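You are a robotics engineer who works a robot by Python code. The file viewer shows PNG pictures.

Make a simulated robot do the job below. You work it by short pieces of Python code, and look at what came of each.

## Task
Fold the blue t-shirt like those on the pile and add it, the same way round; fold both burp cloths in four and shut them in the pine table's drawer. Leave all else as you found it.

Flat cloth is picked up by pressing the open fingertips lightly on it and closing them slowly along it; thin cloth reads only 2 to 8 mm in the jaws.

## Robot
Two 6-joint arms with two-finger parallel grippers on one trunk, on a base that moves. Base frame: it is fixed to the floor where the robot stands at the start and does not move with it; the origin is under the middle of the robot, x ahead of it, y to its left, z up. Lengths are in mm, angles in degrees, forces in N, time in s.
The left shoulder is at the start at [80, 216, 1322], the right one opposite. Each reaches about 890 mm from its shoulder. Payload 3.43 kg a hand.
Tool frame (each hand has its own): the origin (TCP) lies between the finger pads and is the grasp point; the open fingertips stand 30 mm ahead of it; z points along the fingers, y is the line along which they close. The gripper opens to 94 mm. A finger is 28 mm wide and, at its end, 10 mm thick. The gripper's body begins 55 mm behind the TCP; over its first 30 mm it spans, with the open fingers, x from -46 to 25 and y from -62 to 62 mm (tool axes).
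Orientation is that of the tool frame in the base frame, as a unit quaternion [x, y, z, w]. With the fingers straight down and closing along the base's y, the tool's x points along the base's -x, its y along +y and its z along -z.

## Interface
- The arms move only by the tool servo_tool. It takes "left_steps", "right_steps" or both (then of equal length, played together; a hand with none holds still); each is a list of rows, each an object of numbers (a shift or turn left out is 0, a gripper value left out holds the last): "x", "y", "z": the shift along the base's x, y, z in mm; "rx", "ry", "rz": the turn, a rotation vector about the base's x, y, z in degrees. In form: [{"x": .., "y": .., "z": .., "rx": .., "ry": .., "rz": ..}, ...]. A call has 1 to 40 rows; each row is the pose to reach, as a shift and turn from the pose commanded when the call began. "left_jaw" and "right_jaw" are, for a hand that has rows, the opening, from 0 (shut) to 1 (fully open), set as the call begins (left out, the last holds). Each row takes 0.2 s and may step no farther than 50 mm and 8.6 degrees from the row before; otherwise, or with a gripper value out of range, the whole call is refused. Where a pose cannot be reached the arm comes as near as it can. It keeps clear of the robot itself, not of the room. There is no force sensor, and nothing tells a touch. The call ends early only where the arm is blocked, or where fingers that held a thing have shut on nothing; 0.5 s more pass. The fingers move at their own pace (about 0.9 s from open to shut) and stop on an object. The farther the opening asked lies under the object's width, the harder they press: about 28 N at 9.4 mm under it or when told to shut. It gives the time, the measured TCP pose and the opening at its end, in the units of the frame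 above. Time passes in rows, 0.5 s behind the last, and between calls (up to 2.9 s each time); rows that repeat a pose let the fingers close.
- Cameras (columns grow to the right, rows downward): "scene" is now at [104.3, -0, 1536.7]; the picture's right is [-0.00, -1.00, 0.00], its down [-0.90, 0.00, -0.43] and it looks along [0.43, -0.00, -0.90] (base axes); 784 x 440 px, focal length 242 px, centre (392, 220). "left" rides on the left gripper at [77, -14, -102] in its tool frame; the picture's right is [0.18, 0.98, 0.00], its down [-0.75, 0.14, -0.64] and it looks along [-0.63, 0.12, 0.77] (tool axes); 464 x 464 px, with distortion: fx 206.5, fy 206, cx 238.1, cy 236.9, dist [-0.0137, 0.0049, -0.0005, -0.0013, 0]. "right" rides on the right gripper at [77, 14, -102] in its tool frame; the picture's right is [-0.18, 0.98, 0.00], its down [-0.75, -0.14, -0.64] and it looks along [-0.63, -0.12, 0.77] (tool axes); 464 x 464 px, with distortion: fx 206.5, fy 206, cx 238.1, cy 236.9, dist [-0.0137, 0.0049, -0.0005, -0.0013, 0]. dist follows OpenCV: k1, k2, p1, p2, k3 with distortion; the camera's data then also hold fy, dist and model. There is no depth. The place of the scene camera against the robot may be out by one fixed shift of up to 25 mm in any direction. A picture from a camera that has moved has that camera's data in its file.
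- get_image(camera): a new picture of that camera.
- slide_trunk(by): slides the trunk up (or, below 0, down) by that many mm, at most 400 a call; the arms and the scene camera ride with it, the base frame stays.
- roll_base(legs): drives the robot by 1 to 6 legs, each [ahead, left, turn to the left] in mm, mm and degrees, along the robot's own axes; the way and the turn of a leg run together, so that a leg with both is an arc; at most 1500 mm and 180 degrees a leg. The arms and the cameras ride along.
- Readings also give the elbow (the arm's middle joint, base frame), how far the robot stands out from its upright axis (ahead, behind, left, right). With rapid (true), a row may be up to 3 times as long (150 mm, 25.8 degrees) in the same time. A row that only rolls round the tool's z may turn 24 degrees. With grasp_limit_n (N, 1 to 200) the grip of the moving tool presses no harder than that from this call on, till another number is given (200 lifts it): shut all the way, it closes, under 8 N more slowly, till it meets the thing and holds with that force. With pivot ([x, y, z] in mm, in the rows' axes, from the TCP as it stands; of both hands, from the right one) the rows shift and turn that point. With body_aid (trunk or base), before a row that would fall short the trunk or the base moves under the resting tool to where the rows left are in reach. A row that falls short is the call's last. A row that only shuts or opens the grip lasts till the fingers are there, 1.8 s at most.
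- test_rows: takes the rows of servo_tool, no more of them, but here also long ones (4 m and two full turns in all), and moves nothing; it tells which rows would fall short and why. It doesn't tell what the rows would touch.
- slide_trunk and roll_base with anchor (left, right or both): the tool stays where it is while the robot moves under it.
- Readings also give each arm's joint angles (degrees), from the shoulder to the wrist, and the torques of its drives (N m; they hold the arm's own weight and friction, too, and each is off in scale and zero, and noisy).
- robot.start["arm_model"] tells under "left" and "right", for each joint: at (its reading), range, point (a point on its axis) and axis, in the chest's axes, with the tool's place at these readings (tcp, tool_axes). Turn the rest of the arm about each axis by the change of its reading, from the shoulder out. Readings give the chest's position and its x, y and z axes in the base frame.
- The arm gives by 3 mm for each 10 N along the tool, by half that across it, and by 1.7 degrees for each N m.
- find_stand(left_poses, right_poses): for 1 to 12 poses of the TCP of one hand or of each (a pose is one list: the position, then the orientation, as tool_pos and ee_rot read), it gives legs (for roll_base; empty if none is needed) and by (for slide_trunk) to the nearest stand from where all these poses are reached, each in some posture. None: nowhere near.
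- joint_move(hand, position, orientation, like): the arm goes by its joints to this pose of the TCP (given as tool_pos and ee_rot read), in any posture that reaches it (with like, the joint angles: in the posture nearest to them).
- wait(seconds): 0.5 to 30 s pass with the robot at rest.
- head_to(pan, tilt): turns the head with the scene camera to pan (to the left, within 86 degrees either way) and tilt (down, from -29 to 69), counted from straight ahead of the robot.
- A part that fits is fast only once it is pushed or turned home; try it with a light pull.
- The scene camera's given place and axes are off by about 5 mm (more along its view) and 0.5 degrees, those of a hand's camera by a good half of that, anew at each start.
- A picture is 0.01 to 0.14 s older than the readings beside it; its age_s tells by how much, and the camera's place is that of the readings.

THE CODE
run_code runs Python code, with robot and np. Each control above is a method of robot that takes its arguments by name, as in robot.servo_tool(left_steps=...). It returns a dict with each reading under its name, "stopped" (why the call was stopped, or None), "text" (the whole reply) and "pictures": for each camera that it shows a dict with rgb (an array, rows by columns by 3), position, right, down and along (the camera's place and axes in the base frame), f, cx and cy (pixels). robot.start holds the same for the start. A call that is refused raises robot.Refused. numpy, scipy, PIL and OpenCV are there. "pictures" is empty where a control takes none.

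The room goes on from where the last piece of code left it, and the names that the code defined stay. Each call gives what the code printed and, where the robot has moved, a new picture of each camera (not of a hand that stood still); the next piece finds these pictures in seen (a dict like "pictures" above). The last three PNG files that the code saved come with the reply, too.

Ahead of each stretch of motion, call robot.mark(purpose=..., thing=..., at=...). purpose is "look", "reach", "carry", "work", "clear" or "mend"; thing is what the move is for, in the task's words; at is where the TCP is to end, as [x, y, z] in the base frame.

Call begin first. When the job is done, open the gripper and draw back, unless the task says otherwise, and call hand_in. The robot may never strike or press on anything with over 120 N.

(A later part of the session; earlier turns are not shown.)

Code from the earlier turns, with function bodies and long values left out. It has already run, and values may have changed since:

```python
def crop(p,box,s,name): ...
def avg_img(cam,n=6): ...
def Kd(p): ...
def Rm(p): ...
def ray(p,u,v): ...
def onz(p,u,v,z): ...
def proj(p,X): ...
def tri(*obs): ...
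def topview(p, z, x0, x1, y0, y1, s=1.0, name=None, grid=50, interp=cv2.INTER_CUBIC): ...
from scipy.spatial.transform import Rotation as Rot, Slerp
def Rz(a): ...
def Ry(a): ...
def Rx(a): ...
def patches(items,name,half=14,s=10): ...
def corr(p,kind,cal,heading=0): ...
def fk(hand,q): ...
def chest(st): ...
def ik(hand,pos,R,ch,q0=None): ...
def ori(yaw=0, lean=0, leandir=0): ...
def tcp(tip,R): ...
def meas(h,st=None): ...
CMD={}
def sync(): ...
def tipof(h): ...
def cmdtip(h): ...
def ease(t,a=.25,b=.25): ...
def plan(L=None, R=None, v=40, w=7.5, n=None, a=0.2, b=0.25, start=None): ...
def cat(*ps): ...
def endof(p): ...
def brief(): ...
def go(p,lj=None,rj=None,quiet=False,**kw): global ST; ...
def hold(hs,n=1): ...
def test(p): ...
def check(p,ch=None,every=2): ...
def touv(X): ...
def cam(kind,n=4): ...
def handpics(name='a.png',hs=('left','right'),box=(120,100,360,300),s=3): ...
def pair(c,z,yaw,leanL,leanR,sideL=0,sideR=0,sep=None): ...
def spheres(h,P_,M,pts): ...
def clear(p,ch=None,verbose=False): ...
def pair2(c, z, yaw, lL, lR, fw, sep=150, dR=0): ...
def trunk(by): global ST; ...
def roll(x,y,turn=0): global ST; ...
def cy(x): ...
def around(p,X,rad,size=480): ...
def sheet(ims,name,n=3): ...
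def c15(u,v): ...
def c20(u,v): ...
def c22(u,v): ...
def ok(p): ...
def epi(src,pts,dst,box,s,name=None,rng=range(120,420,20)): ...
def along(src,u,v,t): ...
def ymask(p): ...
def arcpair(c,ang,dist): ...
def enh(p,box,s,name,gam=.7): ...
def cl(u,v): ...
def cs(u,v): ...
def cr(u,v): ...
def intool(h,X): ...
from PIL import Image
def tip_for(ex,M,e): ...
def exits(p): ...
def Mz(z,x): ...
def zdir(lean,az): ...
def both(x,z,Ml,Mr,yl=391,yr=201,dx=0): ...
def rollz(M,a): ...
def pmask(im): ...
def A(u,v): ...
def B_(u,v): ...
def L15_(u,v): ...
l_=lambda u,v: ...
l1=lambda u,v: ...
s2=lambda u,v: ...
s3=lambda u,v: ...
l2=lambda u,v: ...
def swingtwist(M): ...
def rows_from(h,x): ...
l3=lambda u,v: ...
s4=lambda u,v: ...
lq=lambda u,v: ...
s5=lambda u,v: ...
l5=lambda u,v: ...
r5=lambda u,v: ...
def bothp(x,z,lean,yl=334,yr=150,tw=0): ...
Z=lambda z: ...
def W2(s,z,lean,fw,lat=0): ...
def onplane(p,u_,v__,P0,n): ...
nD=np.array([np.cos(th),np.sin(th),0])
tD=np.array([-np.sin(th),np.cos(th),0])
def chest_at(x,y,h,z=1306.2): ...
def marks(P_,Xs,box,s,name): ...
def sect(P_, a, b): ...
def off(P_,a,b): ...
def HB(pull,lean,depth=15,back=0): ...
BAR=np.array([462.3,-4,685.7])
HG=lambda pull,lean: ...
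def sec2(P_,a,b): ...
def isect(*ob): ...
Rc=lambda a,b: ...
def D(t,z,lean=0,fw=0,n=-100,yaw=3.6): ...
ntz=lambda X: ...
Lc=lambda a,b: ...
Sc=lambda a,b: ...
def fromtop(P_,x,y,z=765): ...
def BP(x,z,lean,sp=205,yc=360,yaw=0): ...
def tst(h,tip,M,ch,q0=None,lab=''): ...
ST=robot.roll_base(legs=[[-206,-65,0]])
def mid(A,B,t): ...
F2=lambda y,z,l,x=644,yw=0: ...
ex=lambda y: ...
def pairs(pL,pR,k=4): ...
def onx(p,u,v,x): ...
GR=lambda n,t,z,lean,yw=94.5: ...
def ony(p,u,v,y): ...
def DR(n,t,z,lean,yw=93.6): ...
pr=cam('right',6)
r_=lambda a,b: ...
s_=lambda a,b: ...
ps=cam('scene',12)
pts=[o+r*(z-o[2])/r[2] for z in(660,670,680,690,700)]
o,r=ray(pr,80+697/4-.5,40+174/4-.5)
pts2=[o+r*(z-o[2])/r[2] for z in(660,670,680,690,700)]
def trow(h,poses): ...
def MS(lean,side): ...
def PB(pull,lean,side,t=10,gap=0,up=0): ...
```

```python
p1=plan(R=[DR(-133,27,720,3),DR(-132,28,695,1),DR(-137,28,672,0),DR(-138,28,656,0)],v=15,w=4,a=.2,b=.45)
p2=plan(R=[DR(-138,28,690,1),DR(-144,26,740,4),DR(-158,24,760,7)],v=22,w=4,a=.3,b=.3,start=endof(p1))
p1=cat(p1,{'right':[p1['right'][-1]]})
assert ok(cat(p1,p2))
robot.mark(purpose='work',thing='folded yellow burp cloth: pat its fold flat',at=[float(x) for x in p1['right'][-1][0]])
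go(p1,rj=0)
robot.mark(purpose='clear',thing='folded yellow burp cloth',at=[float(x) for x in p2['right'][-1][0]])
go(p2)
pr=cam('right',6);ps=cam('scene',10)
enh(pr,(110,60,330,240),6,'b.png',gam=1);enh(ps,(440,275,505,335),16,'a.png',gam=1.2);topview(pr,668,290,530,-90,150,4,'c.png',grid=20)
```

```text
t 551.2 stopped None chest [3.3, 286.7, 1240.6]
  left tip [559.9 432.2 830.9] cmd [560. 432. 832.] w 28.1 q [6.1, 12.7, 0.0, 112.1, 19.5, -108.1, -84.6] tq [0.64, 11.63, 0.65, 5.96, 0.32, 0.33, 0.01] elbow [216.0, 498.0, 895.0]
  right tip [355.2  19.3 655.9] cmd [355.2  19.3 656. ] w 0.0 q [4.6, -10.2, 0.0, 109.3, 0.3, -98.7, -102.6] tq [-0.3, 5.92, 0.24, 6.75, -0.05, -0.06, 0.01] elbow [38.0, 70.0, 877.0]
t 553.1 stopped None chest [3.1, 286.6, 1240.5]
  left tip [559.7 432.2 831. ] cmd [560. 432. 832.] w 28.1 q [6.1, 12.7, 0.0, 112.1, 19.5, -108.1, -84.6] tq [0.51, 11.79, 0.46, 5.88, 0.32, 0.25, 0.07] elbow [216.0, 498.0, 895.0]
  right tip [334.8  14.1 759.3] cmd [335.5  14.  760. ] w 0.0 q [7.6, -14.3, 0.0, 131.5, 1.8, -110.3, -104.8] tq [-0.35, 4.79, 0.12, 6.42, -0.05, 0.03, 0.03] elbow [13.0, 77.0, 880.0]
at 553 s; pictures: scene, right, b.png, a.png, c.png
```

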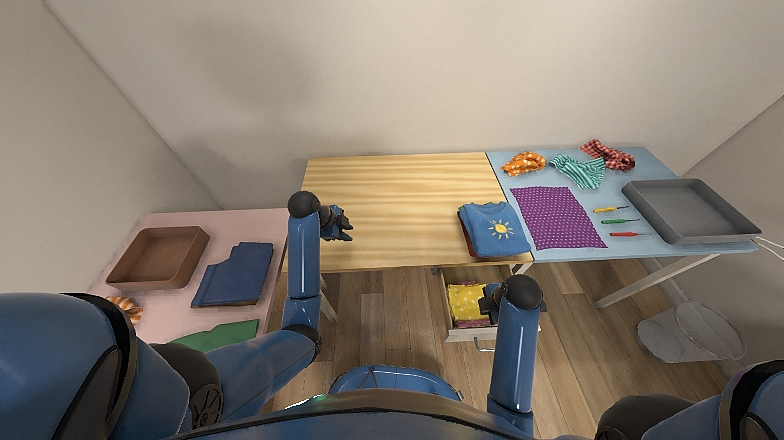

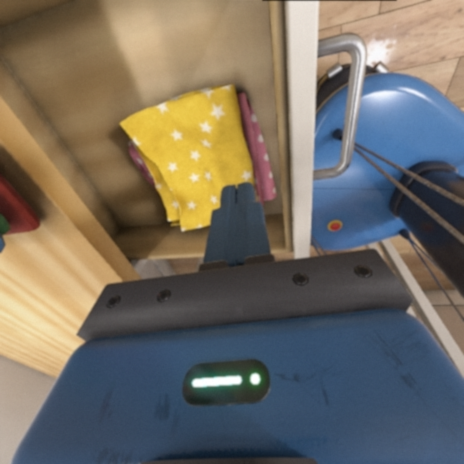

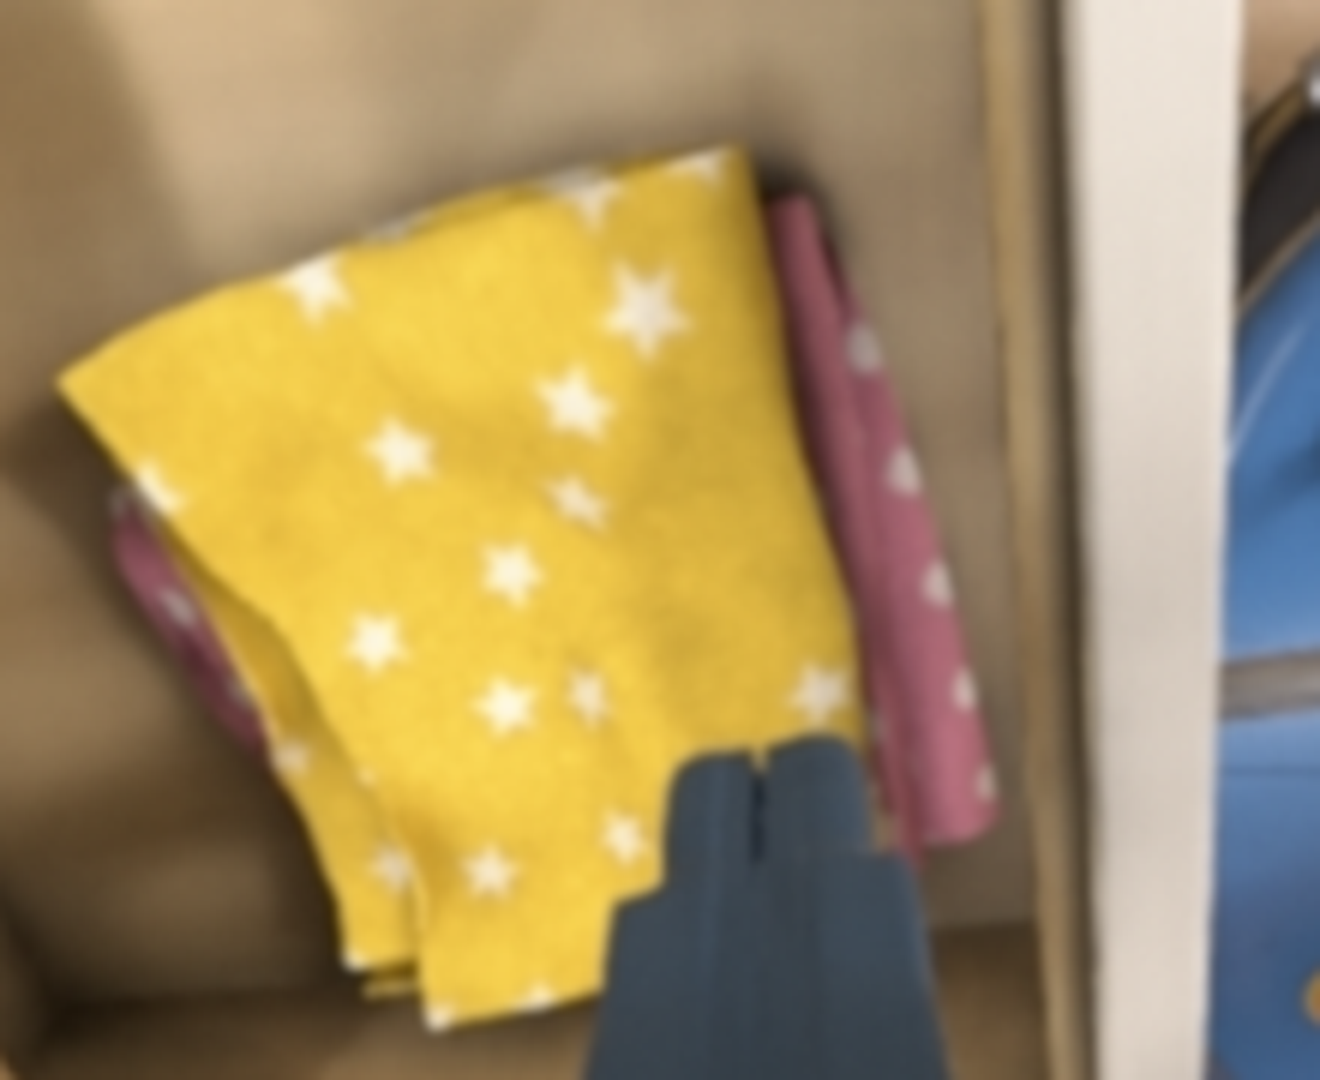

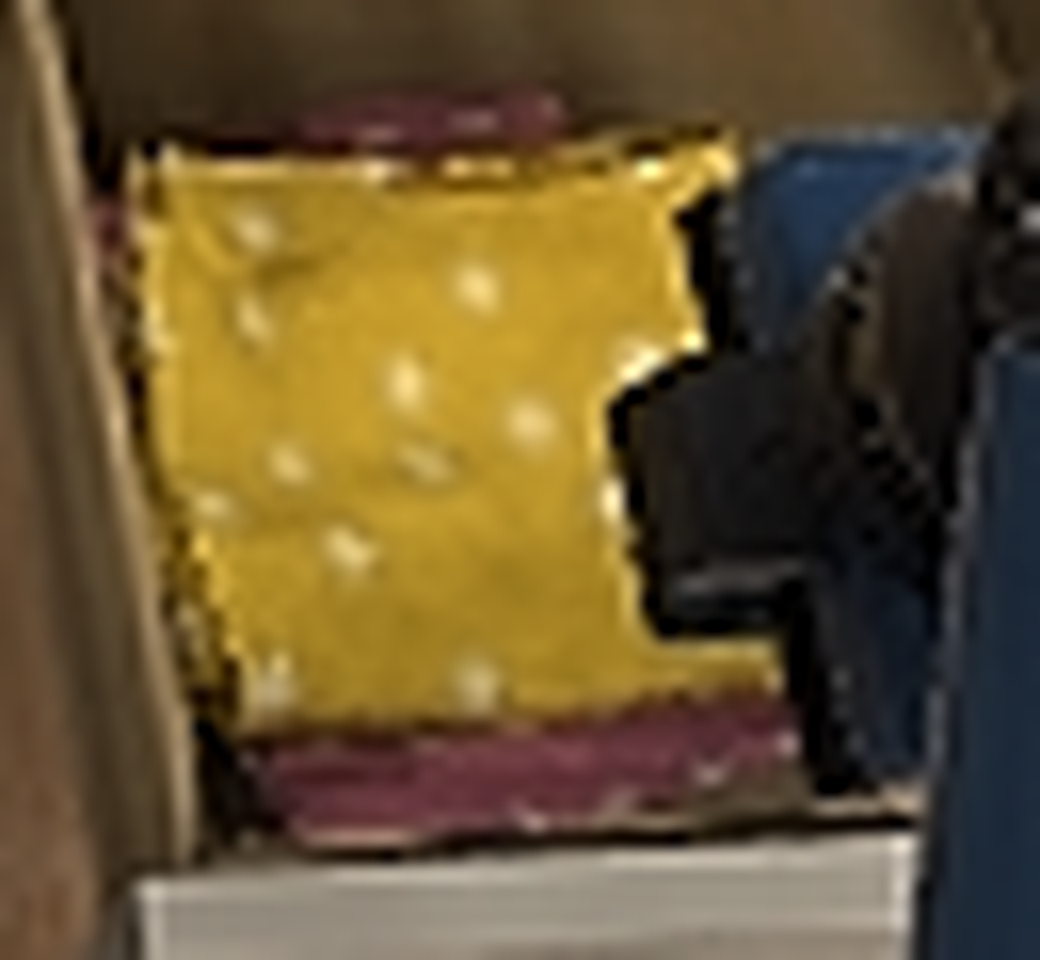

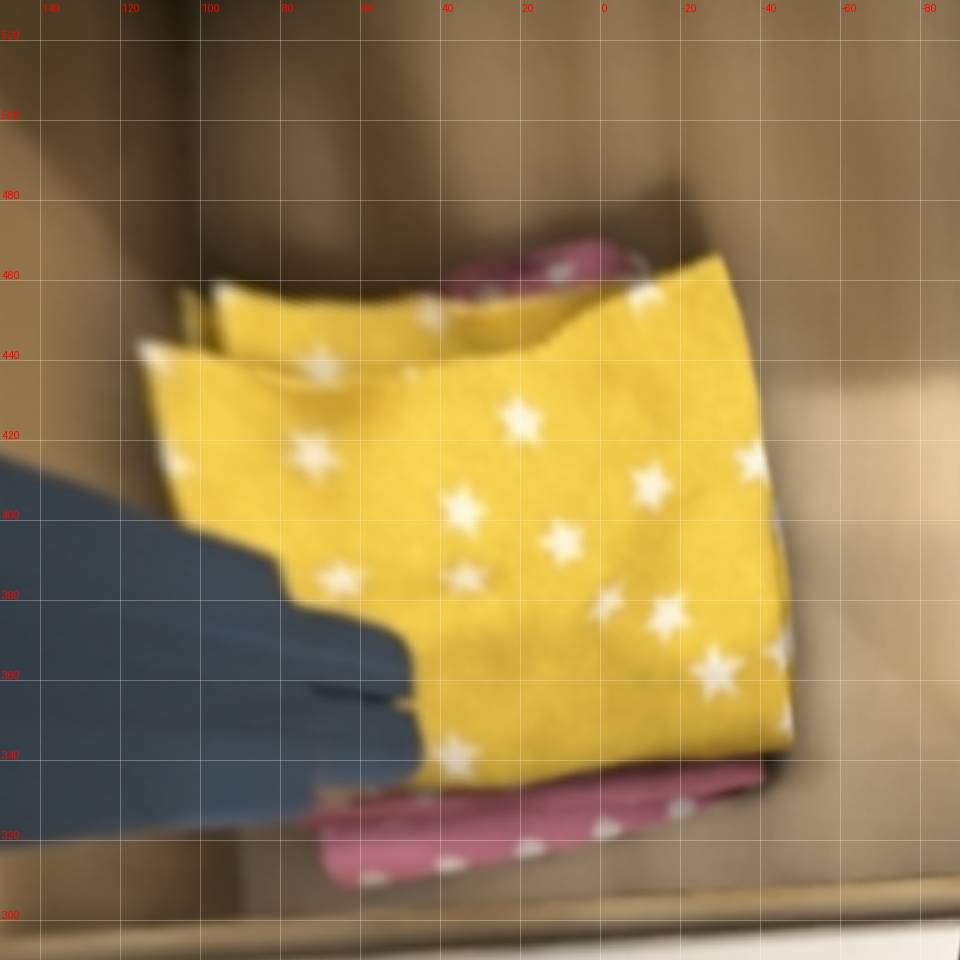

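```python
p=plan(R=[(DR(-205,20,763,8)[0],MS(8,6)),PB(216,7,13,14,4,84),PB(216,6,13,14,11,55),PB(216,6,13,14,7)],v=22,w=4,a=.2,b=.35)
print(len(p['right']));check(p,every=3);assert ok(p)
robot.mark(purpose='reach',thing="handle of the pine table's drawer",at=[float(x) for x in p['right'][-1][0]])
go(p)
pr=cam('right',3);ps=cam('scene',4)
marks(pr,[BAR-216*nD+k*tD for k in(-40,-20,0,20,40)],(100,20,380,290),4,'b.png');enh(ps,(410,230,570,390),6,'a.png',gam=1)
```

```text
13
right 0 [328.  14. 790.] q [   8.  -15.    0.  132.    2. -110. -105.] err 0.0 elbow [ 10.  77. 881.]
right 3 [276.   9. 792.] q [   6.  -25.    0.  139.   -5. -105. -106.] err 0.0 elbow [-53.  87. 897.]
right 6 [222.  -0. 778.] q [   5.  -36.    0.  142.  -11.  -96. -106.] err 0.0 elbow [-117.   95.  927.]
right 9 [219.  -0. 720.] q [   5.  -37.    0.  132.  -11.  -86. -104.] err 0.0 elbow [-121.   96.  929.]
right 12 [222.  -0. 699.] q [   4.  -36.    0.  128.  -11.  -83. -103.] err 0.0 elbow [-117.   94.  927.]
t 556.2 stopped None chest [3.4, 286.5, 1240.5]
  left tip [559.9 432.1 830.9] cmd [560. 432. 832.] w 28.1 q [6.1, 12.7, 0.0, 112.1, 19.5, -108.1, -84.6] tq [0.76, 11.9, 0.4, 5.74, 0.28, 0.43, -0.01] elbow [216.0, 498.0, 895.0]
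  right tip [224.9  -6.8 669.2] cmd [225.1  -6.6 669.8] w 0.0 q [4.4, -36.7, 0.0, 127.8, -11.4, -81.9, -102.8] tq [0.19, -2.98, 0.09, 6.78, -0.18, 0.22, -0.05] elbow [-119.0, 95.0, 928.0]
at 556 s; pictures: scene, right, b.png, a.png
```

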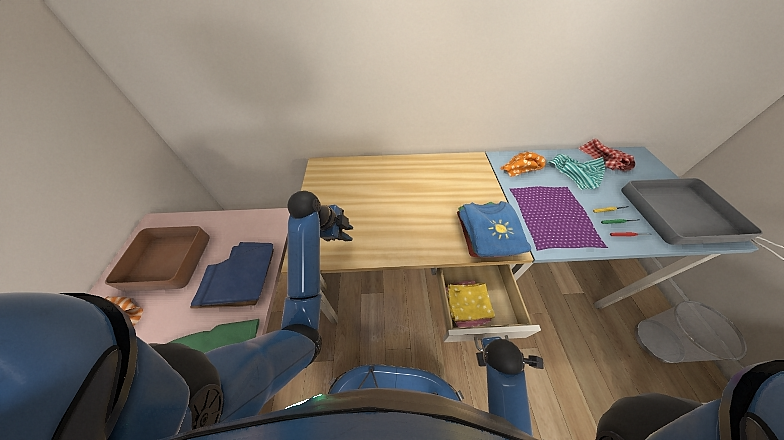

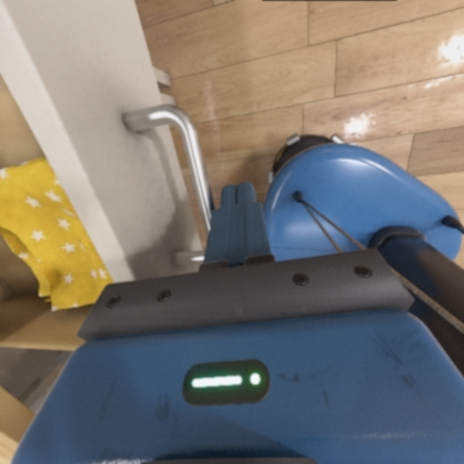

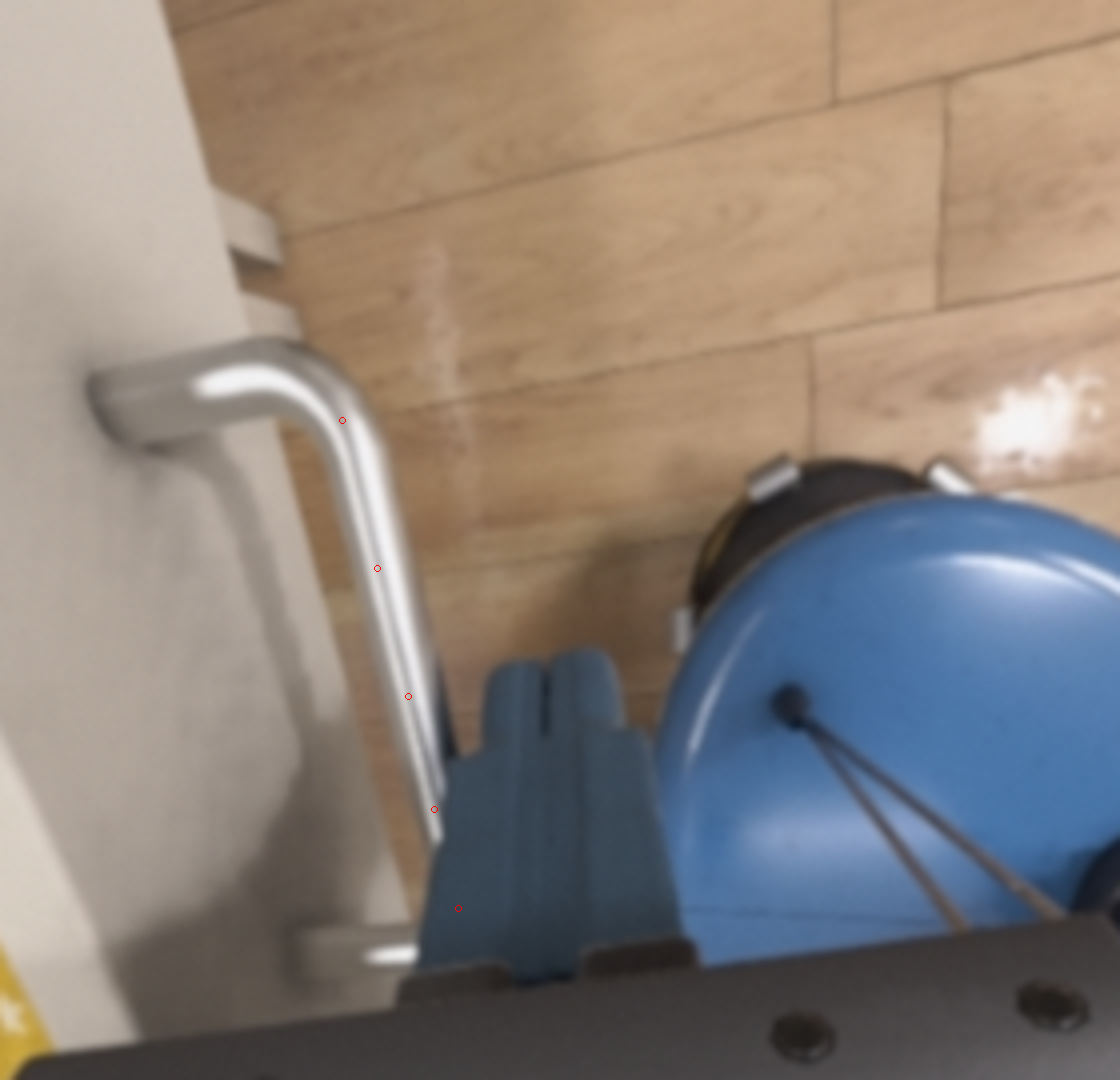

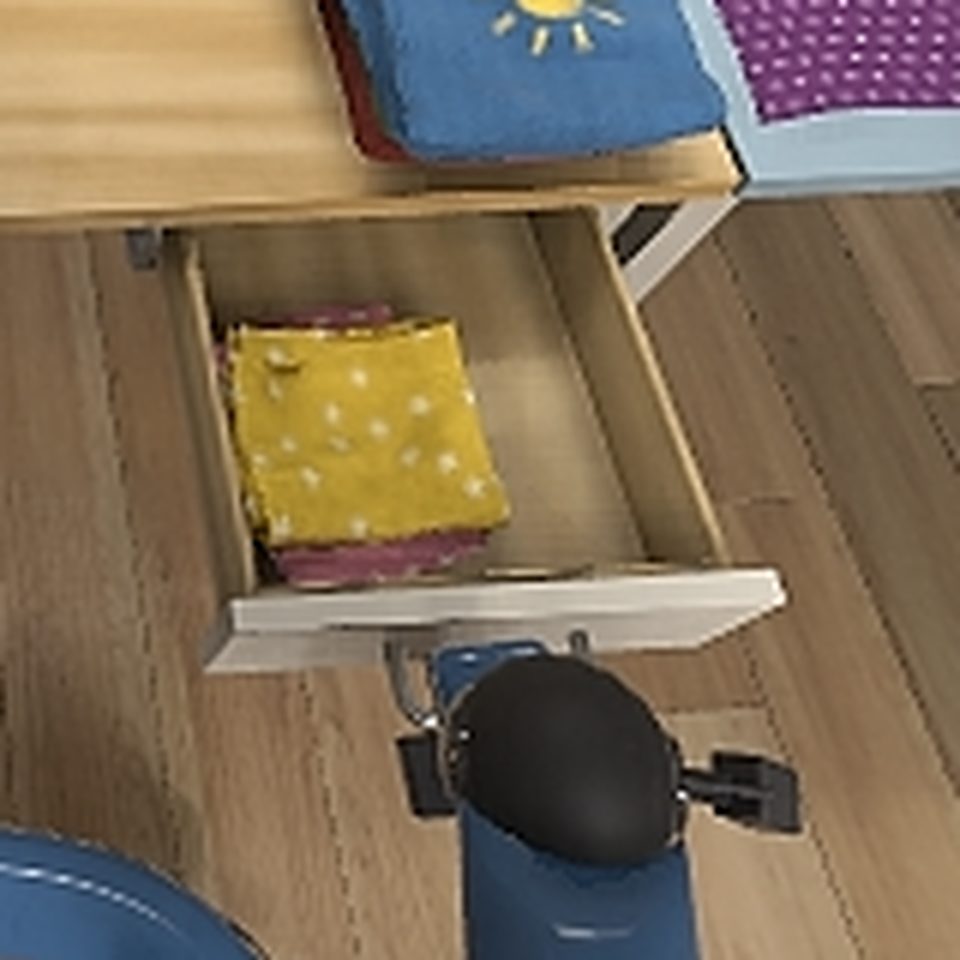

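```python
p=plan(R=[PB(200,7,13,14),PB(110,16,9,14),PB(30,25,4,14),PB(-10,27,3,14)],v=15,w=4,a=.25,b=.35)
print(len(p['right']));check(p,every=5);assert ok(p)
robot.mark(purpose='work',thing="pine table's drawer: push it shut",at=[float(x) for x in tcp(*PB(0,27,3,14))])
go(p)
print('lag',ntz(tipof('right'))-ntz(cmdtip('right')[0]),'vs shut',ntz(tipof('right'))-ntz(PB(0,27,3,14)[0]))
pr=cam('right',3);ps=cam('scene',4)
marks(pr,[BAR+k*tD for k in(-40,-20,0,20,40)],(60,0,380,290),4,'b.png');enh(ps,(410,200,570,360),6,'a.png',gam=1)
```

```text
23
right 0 [223.   0. 699.] q [   4.  -36.    0.  128.  -11.  -83. -103.] err 0.0 elbow [-116.   94.  926.]
right 5 [266.   2. 699.] q [   3.  -31.    0.  125.  -10.  -83. -102.] err 0.0 elbow [-86.  86. 910.]
right 10 [337.   6. 697.] q [   4.  -23.    0.  119.   -5.  -78. -104.] err 0.0 elbow [-39.  82. 892.]
right 15 [406.   9. 694.] q [   6.  -15.    0.  112.    2.  -72. -105.] err 0.0 elbow [  6.  76. 881.]
right 20 [447.  11. 693.] q [   5.  -10.    0.  106.    4.  -70. -105.] err 0.0 elbow [ 39.  70. 877.]
right 22 [450.  12. 693.] q [   5.  -10.    0.  106.    4.  -69. -105.] err 0.0 elbow [ 42.  69. 877.]
t 560.9 stopped None chest [0.8, 286.8, 1240.6]
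  left tip [558.3 432.2 832.5] cmd [560. 432. 832.] w 28.1 q [6.1, 12.7, 0.0, 112.1, 19.5, -108.1, -84.5] tq [0.49, 11.78, 0.51, 5.22, 0.32, 0.37, -0.01] elbow [216.0, 498.0, 895.0]
  right tip [456.2  10.2 665.7] cmd [463.9  11.1 666.2] w 0.0 q [5.4, -10.3, 0.0, 106.5, 3.7, -69.8, -104.4] tq [-1.13, 14.75, 0.23, 8.96, 0.92, 3.11, -0.07] elbow [37.0, 70.0, 878.0]
lag [-7.8 -0.4 -0.5] vs shut [ 2.2 -0.4 -0.5]
at 561 s; pictures: scene, right, b.png, a.png
```

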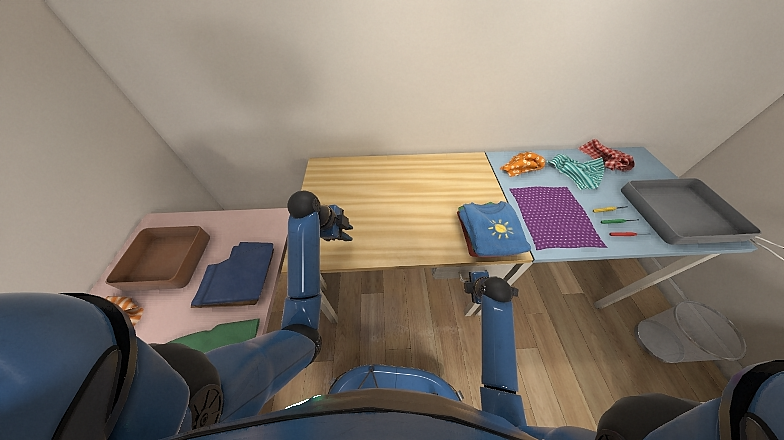

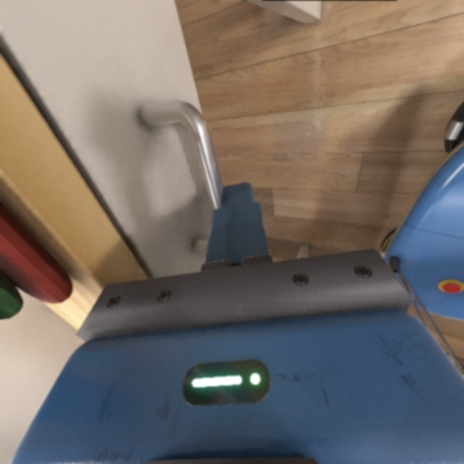

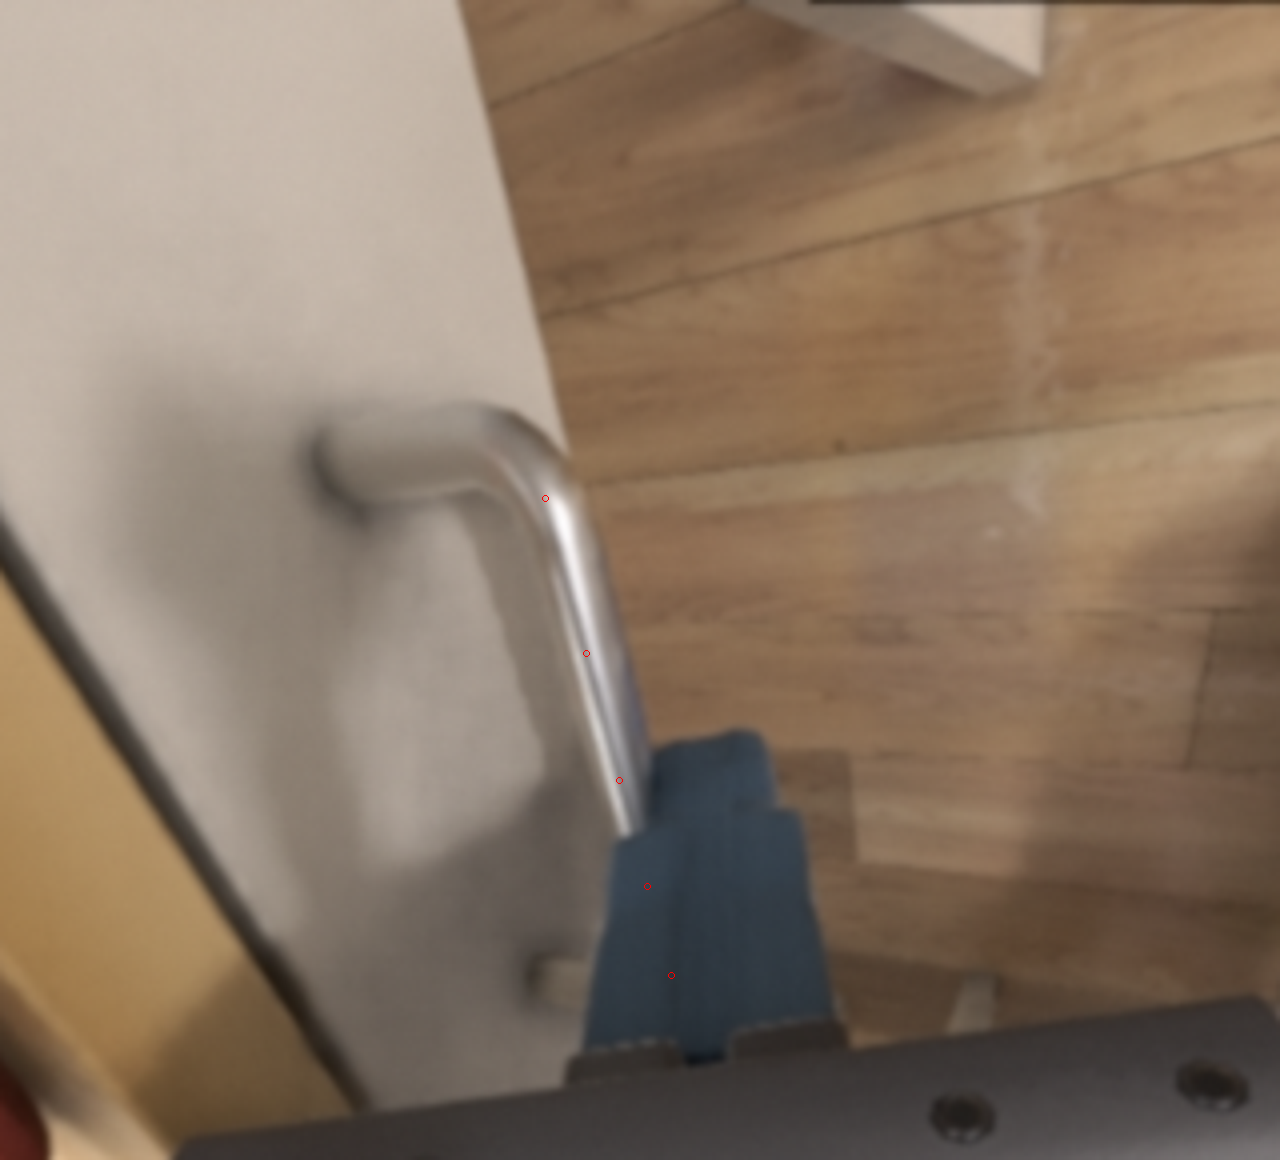

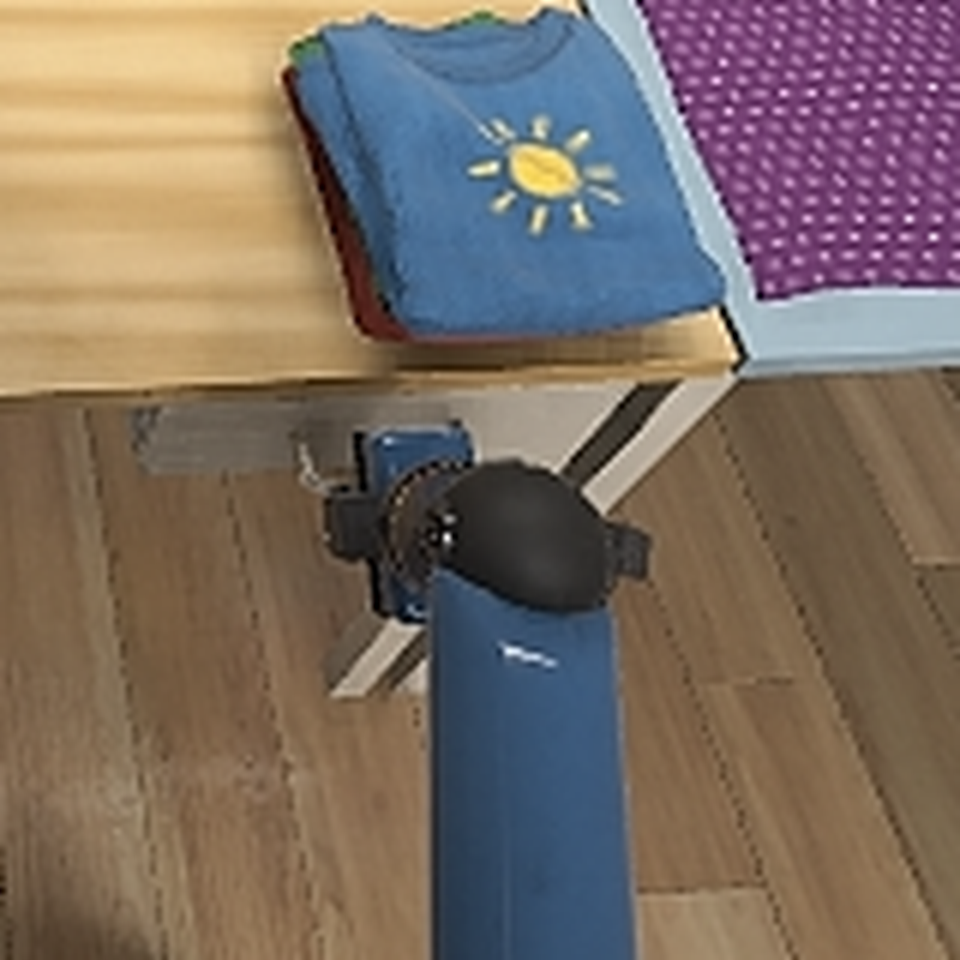

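```python
t0=tipof('right').copy()
x=PB(-14.5,27,3,14)
p={'right':[(tcp(*x),x[1])]*2};assert ok(p)
go(p)
print('advanced',ntz(tipof('right'))-ntz(t0))
pr=cam('right',3)
marks(pr,[BAR+k*tD for k in(-40,-20,0,20,40)],(60,0,380,290),4,'b.png')
```

```text
t 561.5 stopped None chest [-0.4, 286.4, 1240.6]
  left tip [557.5 431.8 833. ] cmd [560. 432. 832.] w 28.1 q [6.1, 12.7, 0.0, 112.1, 19.5, -108.1, -84.5] tq [0.48, 11.83, 0.62, 5.62, 0.33, 0.33, 0.05] elbow [216.0, 498.0, 895.0]
  right tip [456.8  10.4 666.1] cmd [468.4  11.4 666.2] w 0.0 q [5.3, -10.0, 0.0, 106.3, 3.6, -70.2, -104.2] tq [-1.11, 18.14, 0.07, 9.97, 0.96, 4.21, -0.05] elbow [39.0, 70.0, 877.0]
advanced [0.6 0.1 0.4]
at 562 s; pictures: scene, b.png
```

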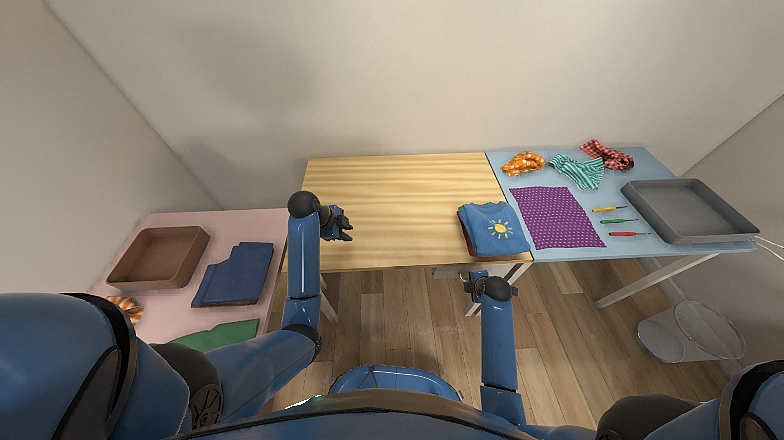

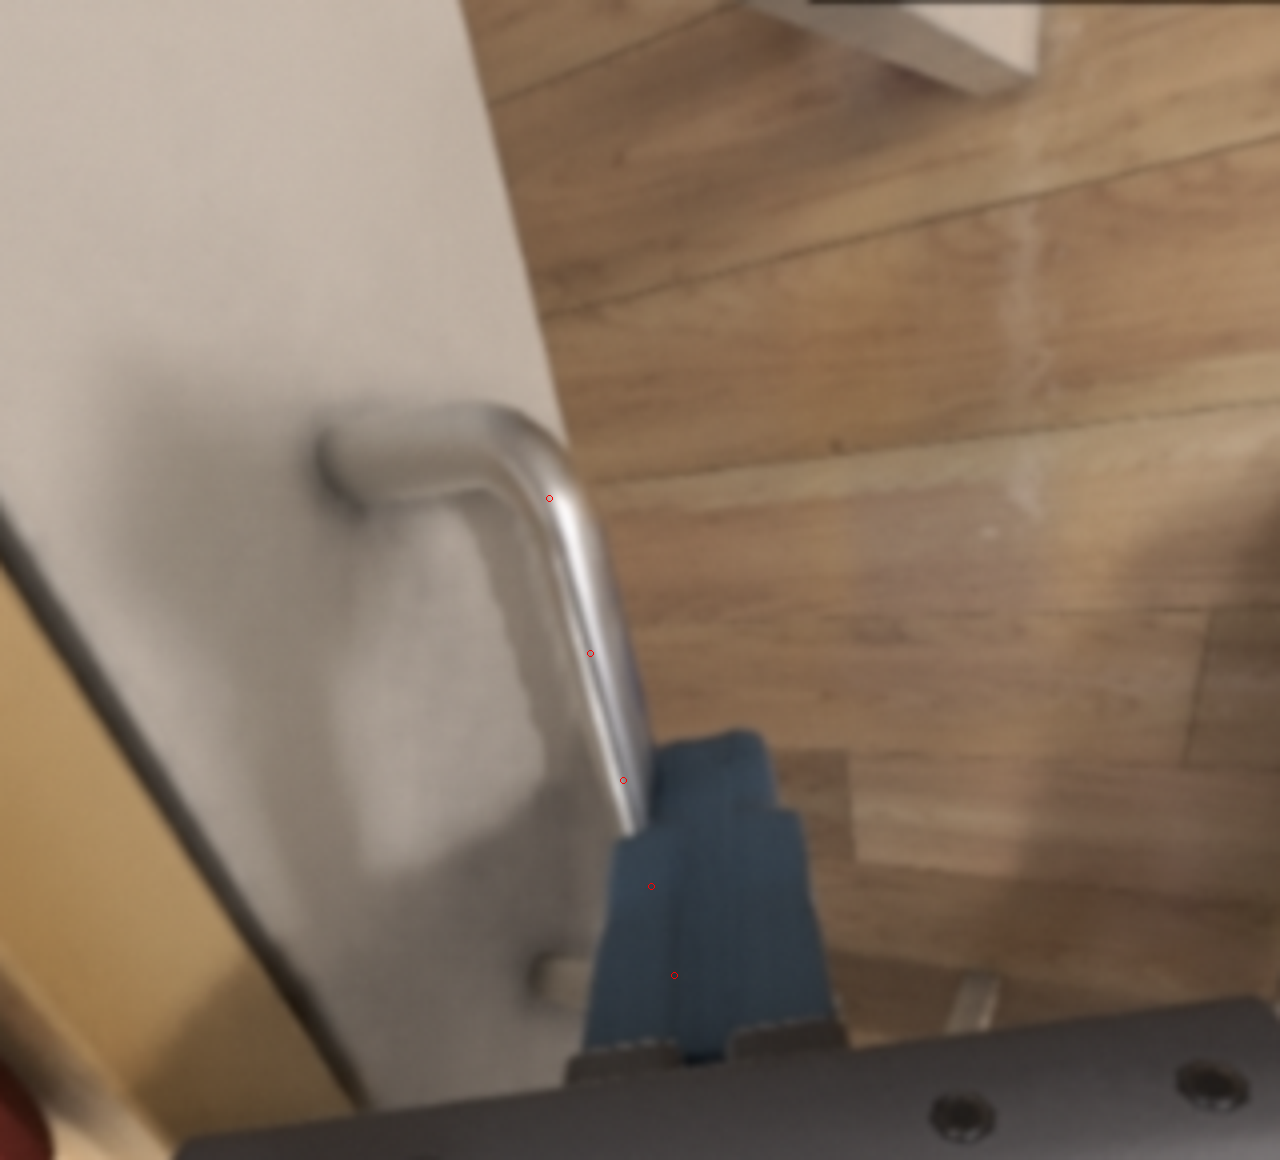

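```python
p1=plan(R=[PB(52,26,4,14,0,8)],v=18,a=.3,b=.1)
p2=plan(R=[(np.array([370,25,720.]),MS(26,5)),(np.array([350,40,790.]),MS(26,5))],L=[((500,455,858),ori(-92,27,-28)),((430,478,880),ori(-92,32,-8))],v=28,w=5,a=.1,b=.4,start={'right':endof(p1)['right'],'left':cmdtip('left')})
pp={'right':p1['right']+p2['right'],'left':[CMD['left']]*len(p1['right'])+p2['left']}
clear(pp);check(pp,every=4);assert ok(pp)
robot.mark(purpose='clear',thing="pine table's drawer",at=[float(x) for x in p2['right'][-1][0]])
go(p1,quiet=True)
go(p2,lj=90,rj=90)
ps=cam('scene',8);pr=cam('right',3)
Image.fromarray(ps['rgb']).crop((60,110,784,420)).resize((1810,775),Image.BICUBIC).save('a.png')
Image.fromarray(robot.start['pictures']['scene']['rgb']).resize((1568,880),Image.BICUBIC).save('b.png')
enh(pr,(0,0,464,300),3,'c.png',gam=1)
```

```text
arm gap [321, 321, 321, 321, 321, 321, 321, 321, 321, 321, 321, 321, 321]
over table [-7, 127, 127, 127, 127, 131, 138, 161, 178, 196, 999, 999, 999]
ik err [0, 0, 0, 0, 0, 0, 0, 0, 0, 0, 0, 0, 2]
right 0 [449.  12. 694.] q [   5.   -9.    0.  106.    3.  -70. -104.] err 0.0 elbow [ 41.  69. 877.]
right 4 [388.   8. 701.] q [   7.  -18.    0.  115.    3.  -71. -107.] err 0.0 elbow [-15.  82. 885.]
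right 8 [351.  30. 761.] q [   2.  -25.    0.  130.    0.  -79. -102.] err 0.0 elbow [-53.  79. 896.]
right 12 [337.  42. 817.] q [ -1. -25.   0. 140.  -1. -89. -99.] err 0.0 elbow [-55.  74. 896.]
left 0 [552. 441. 859.] q [   6.   13.    0.  111.   20. -108.  -85.] err 0.0 elbow [216. 498. 897.]
left 4 [552. 441. 859.] q [   6.   13.    0.  111.   20. -108.  -85.] err 0.0 elbow [216. 498. 897.]
left 8 [471. 466. 890.] q [   6.   -1.    0.  135.   12. -108.  -87.] err 0.0 elbow [128. 496. 878.]
left 12 [414. 480. 905.] q [   5.  -12.    0.  147.    4. -104.  -90.] err 2.2 elbow [ 59. 495. 879.]
left hand would fall short: row 12, 13 (row 12: joint 3 at its end (1 is at the shoulder); short by 3.0 mm and 0.0 degrees; the last pose is in reach with the trunk moved by 50.0 mm; with body_aid the robot looks for a place from which the rows are in reach)
Traceback (most recent call last):
  File "code307", line 4, in <module>
    clear(pp);check(pp,every=4);assert ok(pp)
                                       ~~^^^^
AssertionError
at 562 s; pictures: scene
```

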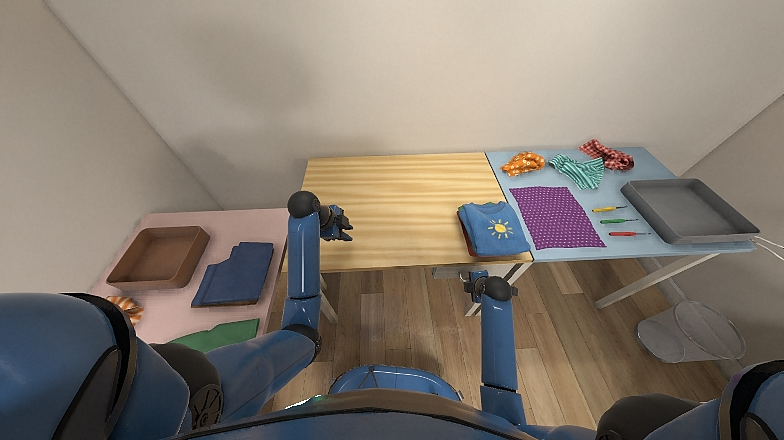

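```python
p2=plan(R=[(np.array([370,25,720.]),MS(26,5)),(np.array([350,40,790.]),MS(26,5))],L=[((510,455,852),ori(-92,26,-28)),((455,478,868),ori(-92,29,-8))],v=28,w=5,a=.1,b=.4,start={'right':endof(p1)['right'],'left':cmdtip('left')})
pp={'right':p1['right']+p2['right'],'left':[CMD['left']]*len(p1['right'])+p2['left']}
assert ok(pp)
robot.mark(purpose='clear',thing="pine table's drawer",at=[float(x) for x in p2['right'][-1][0]])
go(p1,quiet=True)
go(p2,lj=90,rj=90)
ps=cam('scene',8);pr=cam('right',3)
Image.fromarray(ps['rgb']).crop((60,110,784,420)).resize((1810,775),Image.BICUBIC).save('a.png')
Image.fromarray(robot.start['pictures']['scene']['rgb']).resize((1568,880),Image.BICUBIC).save('b.png')
enh(pr,(0,0,464,300),3,'c.png',gam=1)
```

```text
t 564.8 stopped None chest [3.3, 286.5, 1240.5]
  left tip [454.8 478.4 867.7] cmd [455. 478. 868.] w 89.7 q [4.4, -7.5, 0.0, 142.1, 3.8, -105.8, -89.8] tq [0.82, 4.96, 0.51, 5.39, 0.13, 0.44, -0.02] elbow [90.0, 495.0, 877.0]
  right tip [349.9  39.5 789.5] cmd [350.  40. 790.] w 90.5 q [-0.1, -25.5, 0.0, 140.8, -0.8, -88.7, -99.5] tq [-0.44, 1.02, 0.13, 7.31, -0.12, 0.45, 0.02] elbow [-57.0, 75.0, 898.0]
at 565 s; pictures: scene, right, left, a.png, b.png, c.png
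```

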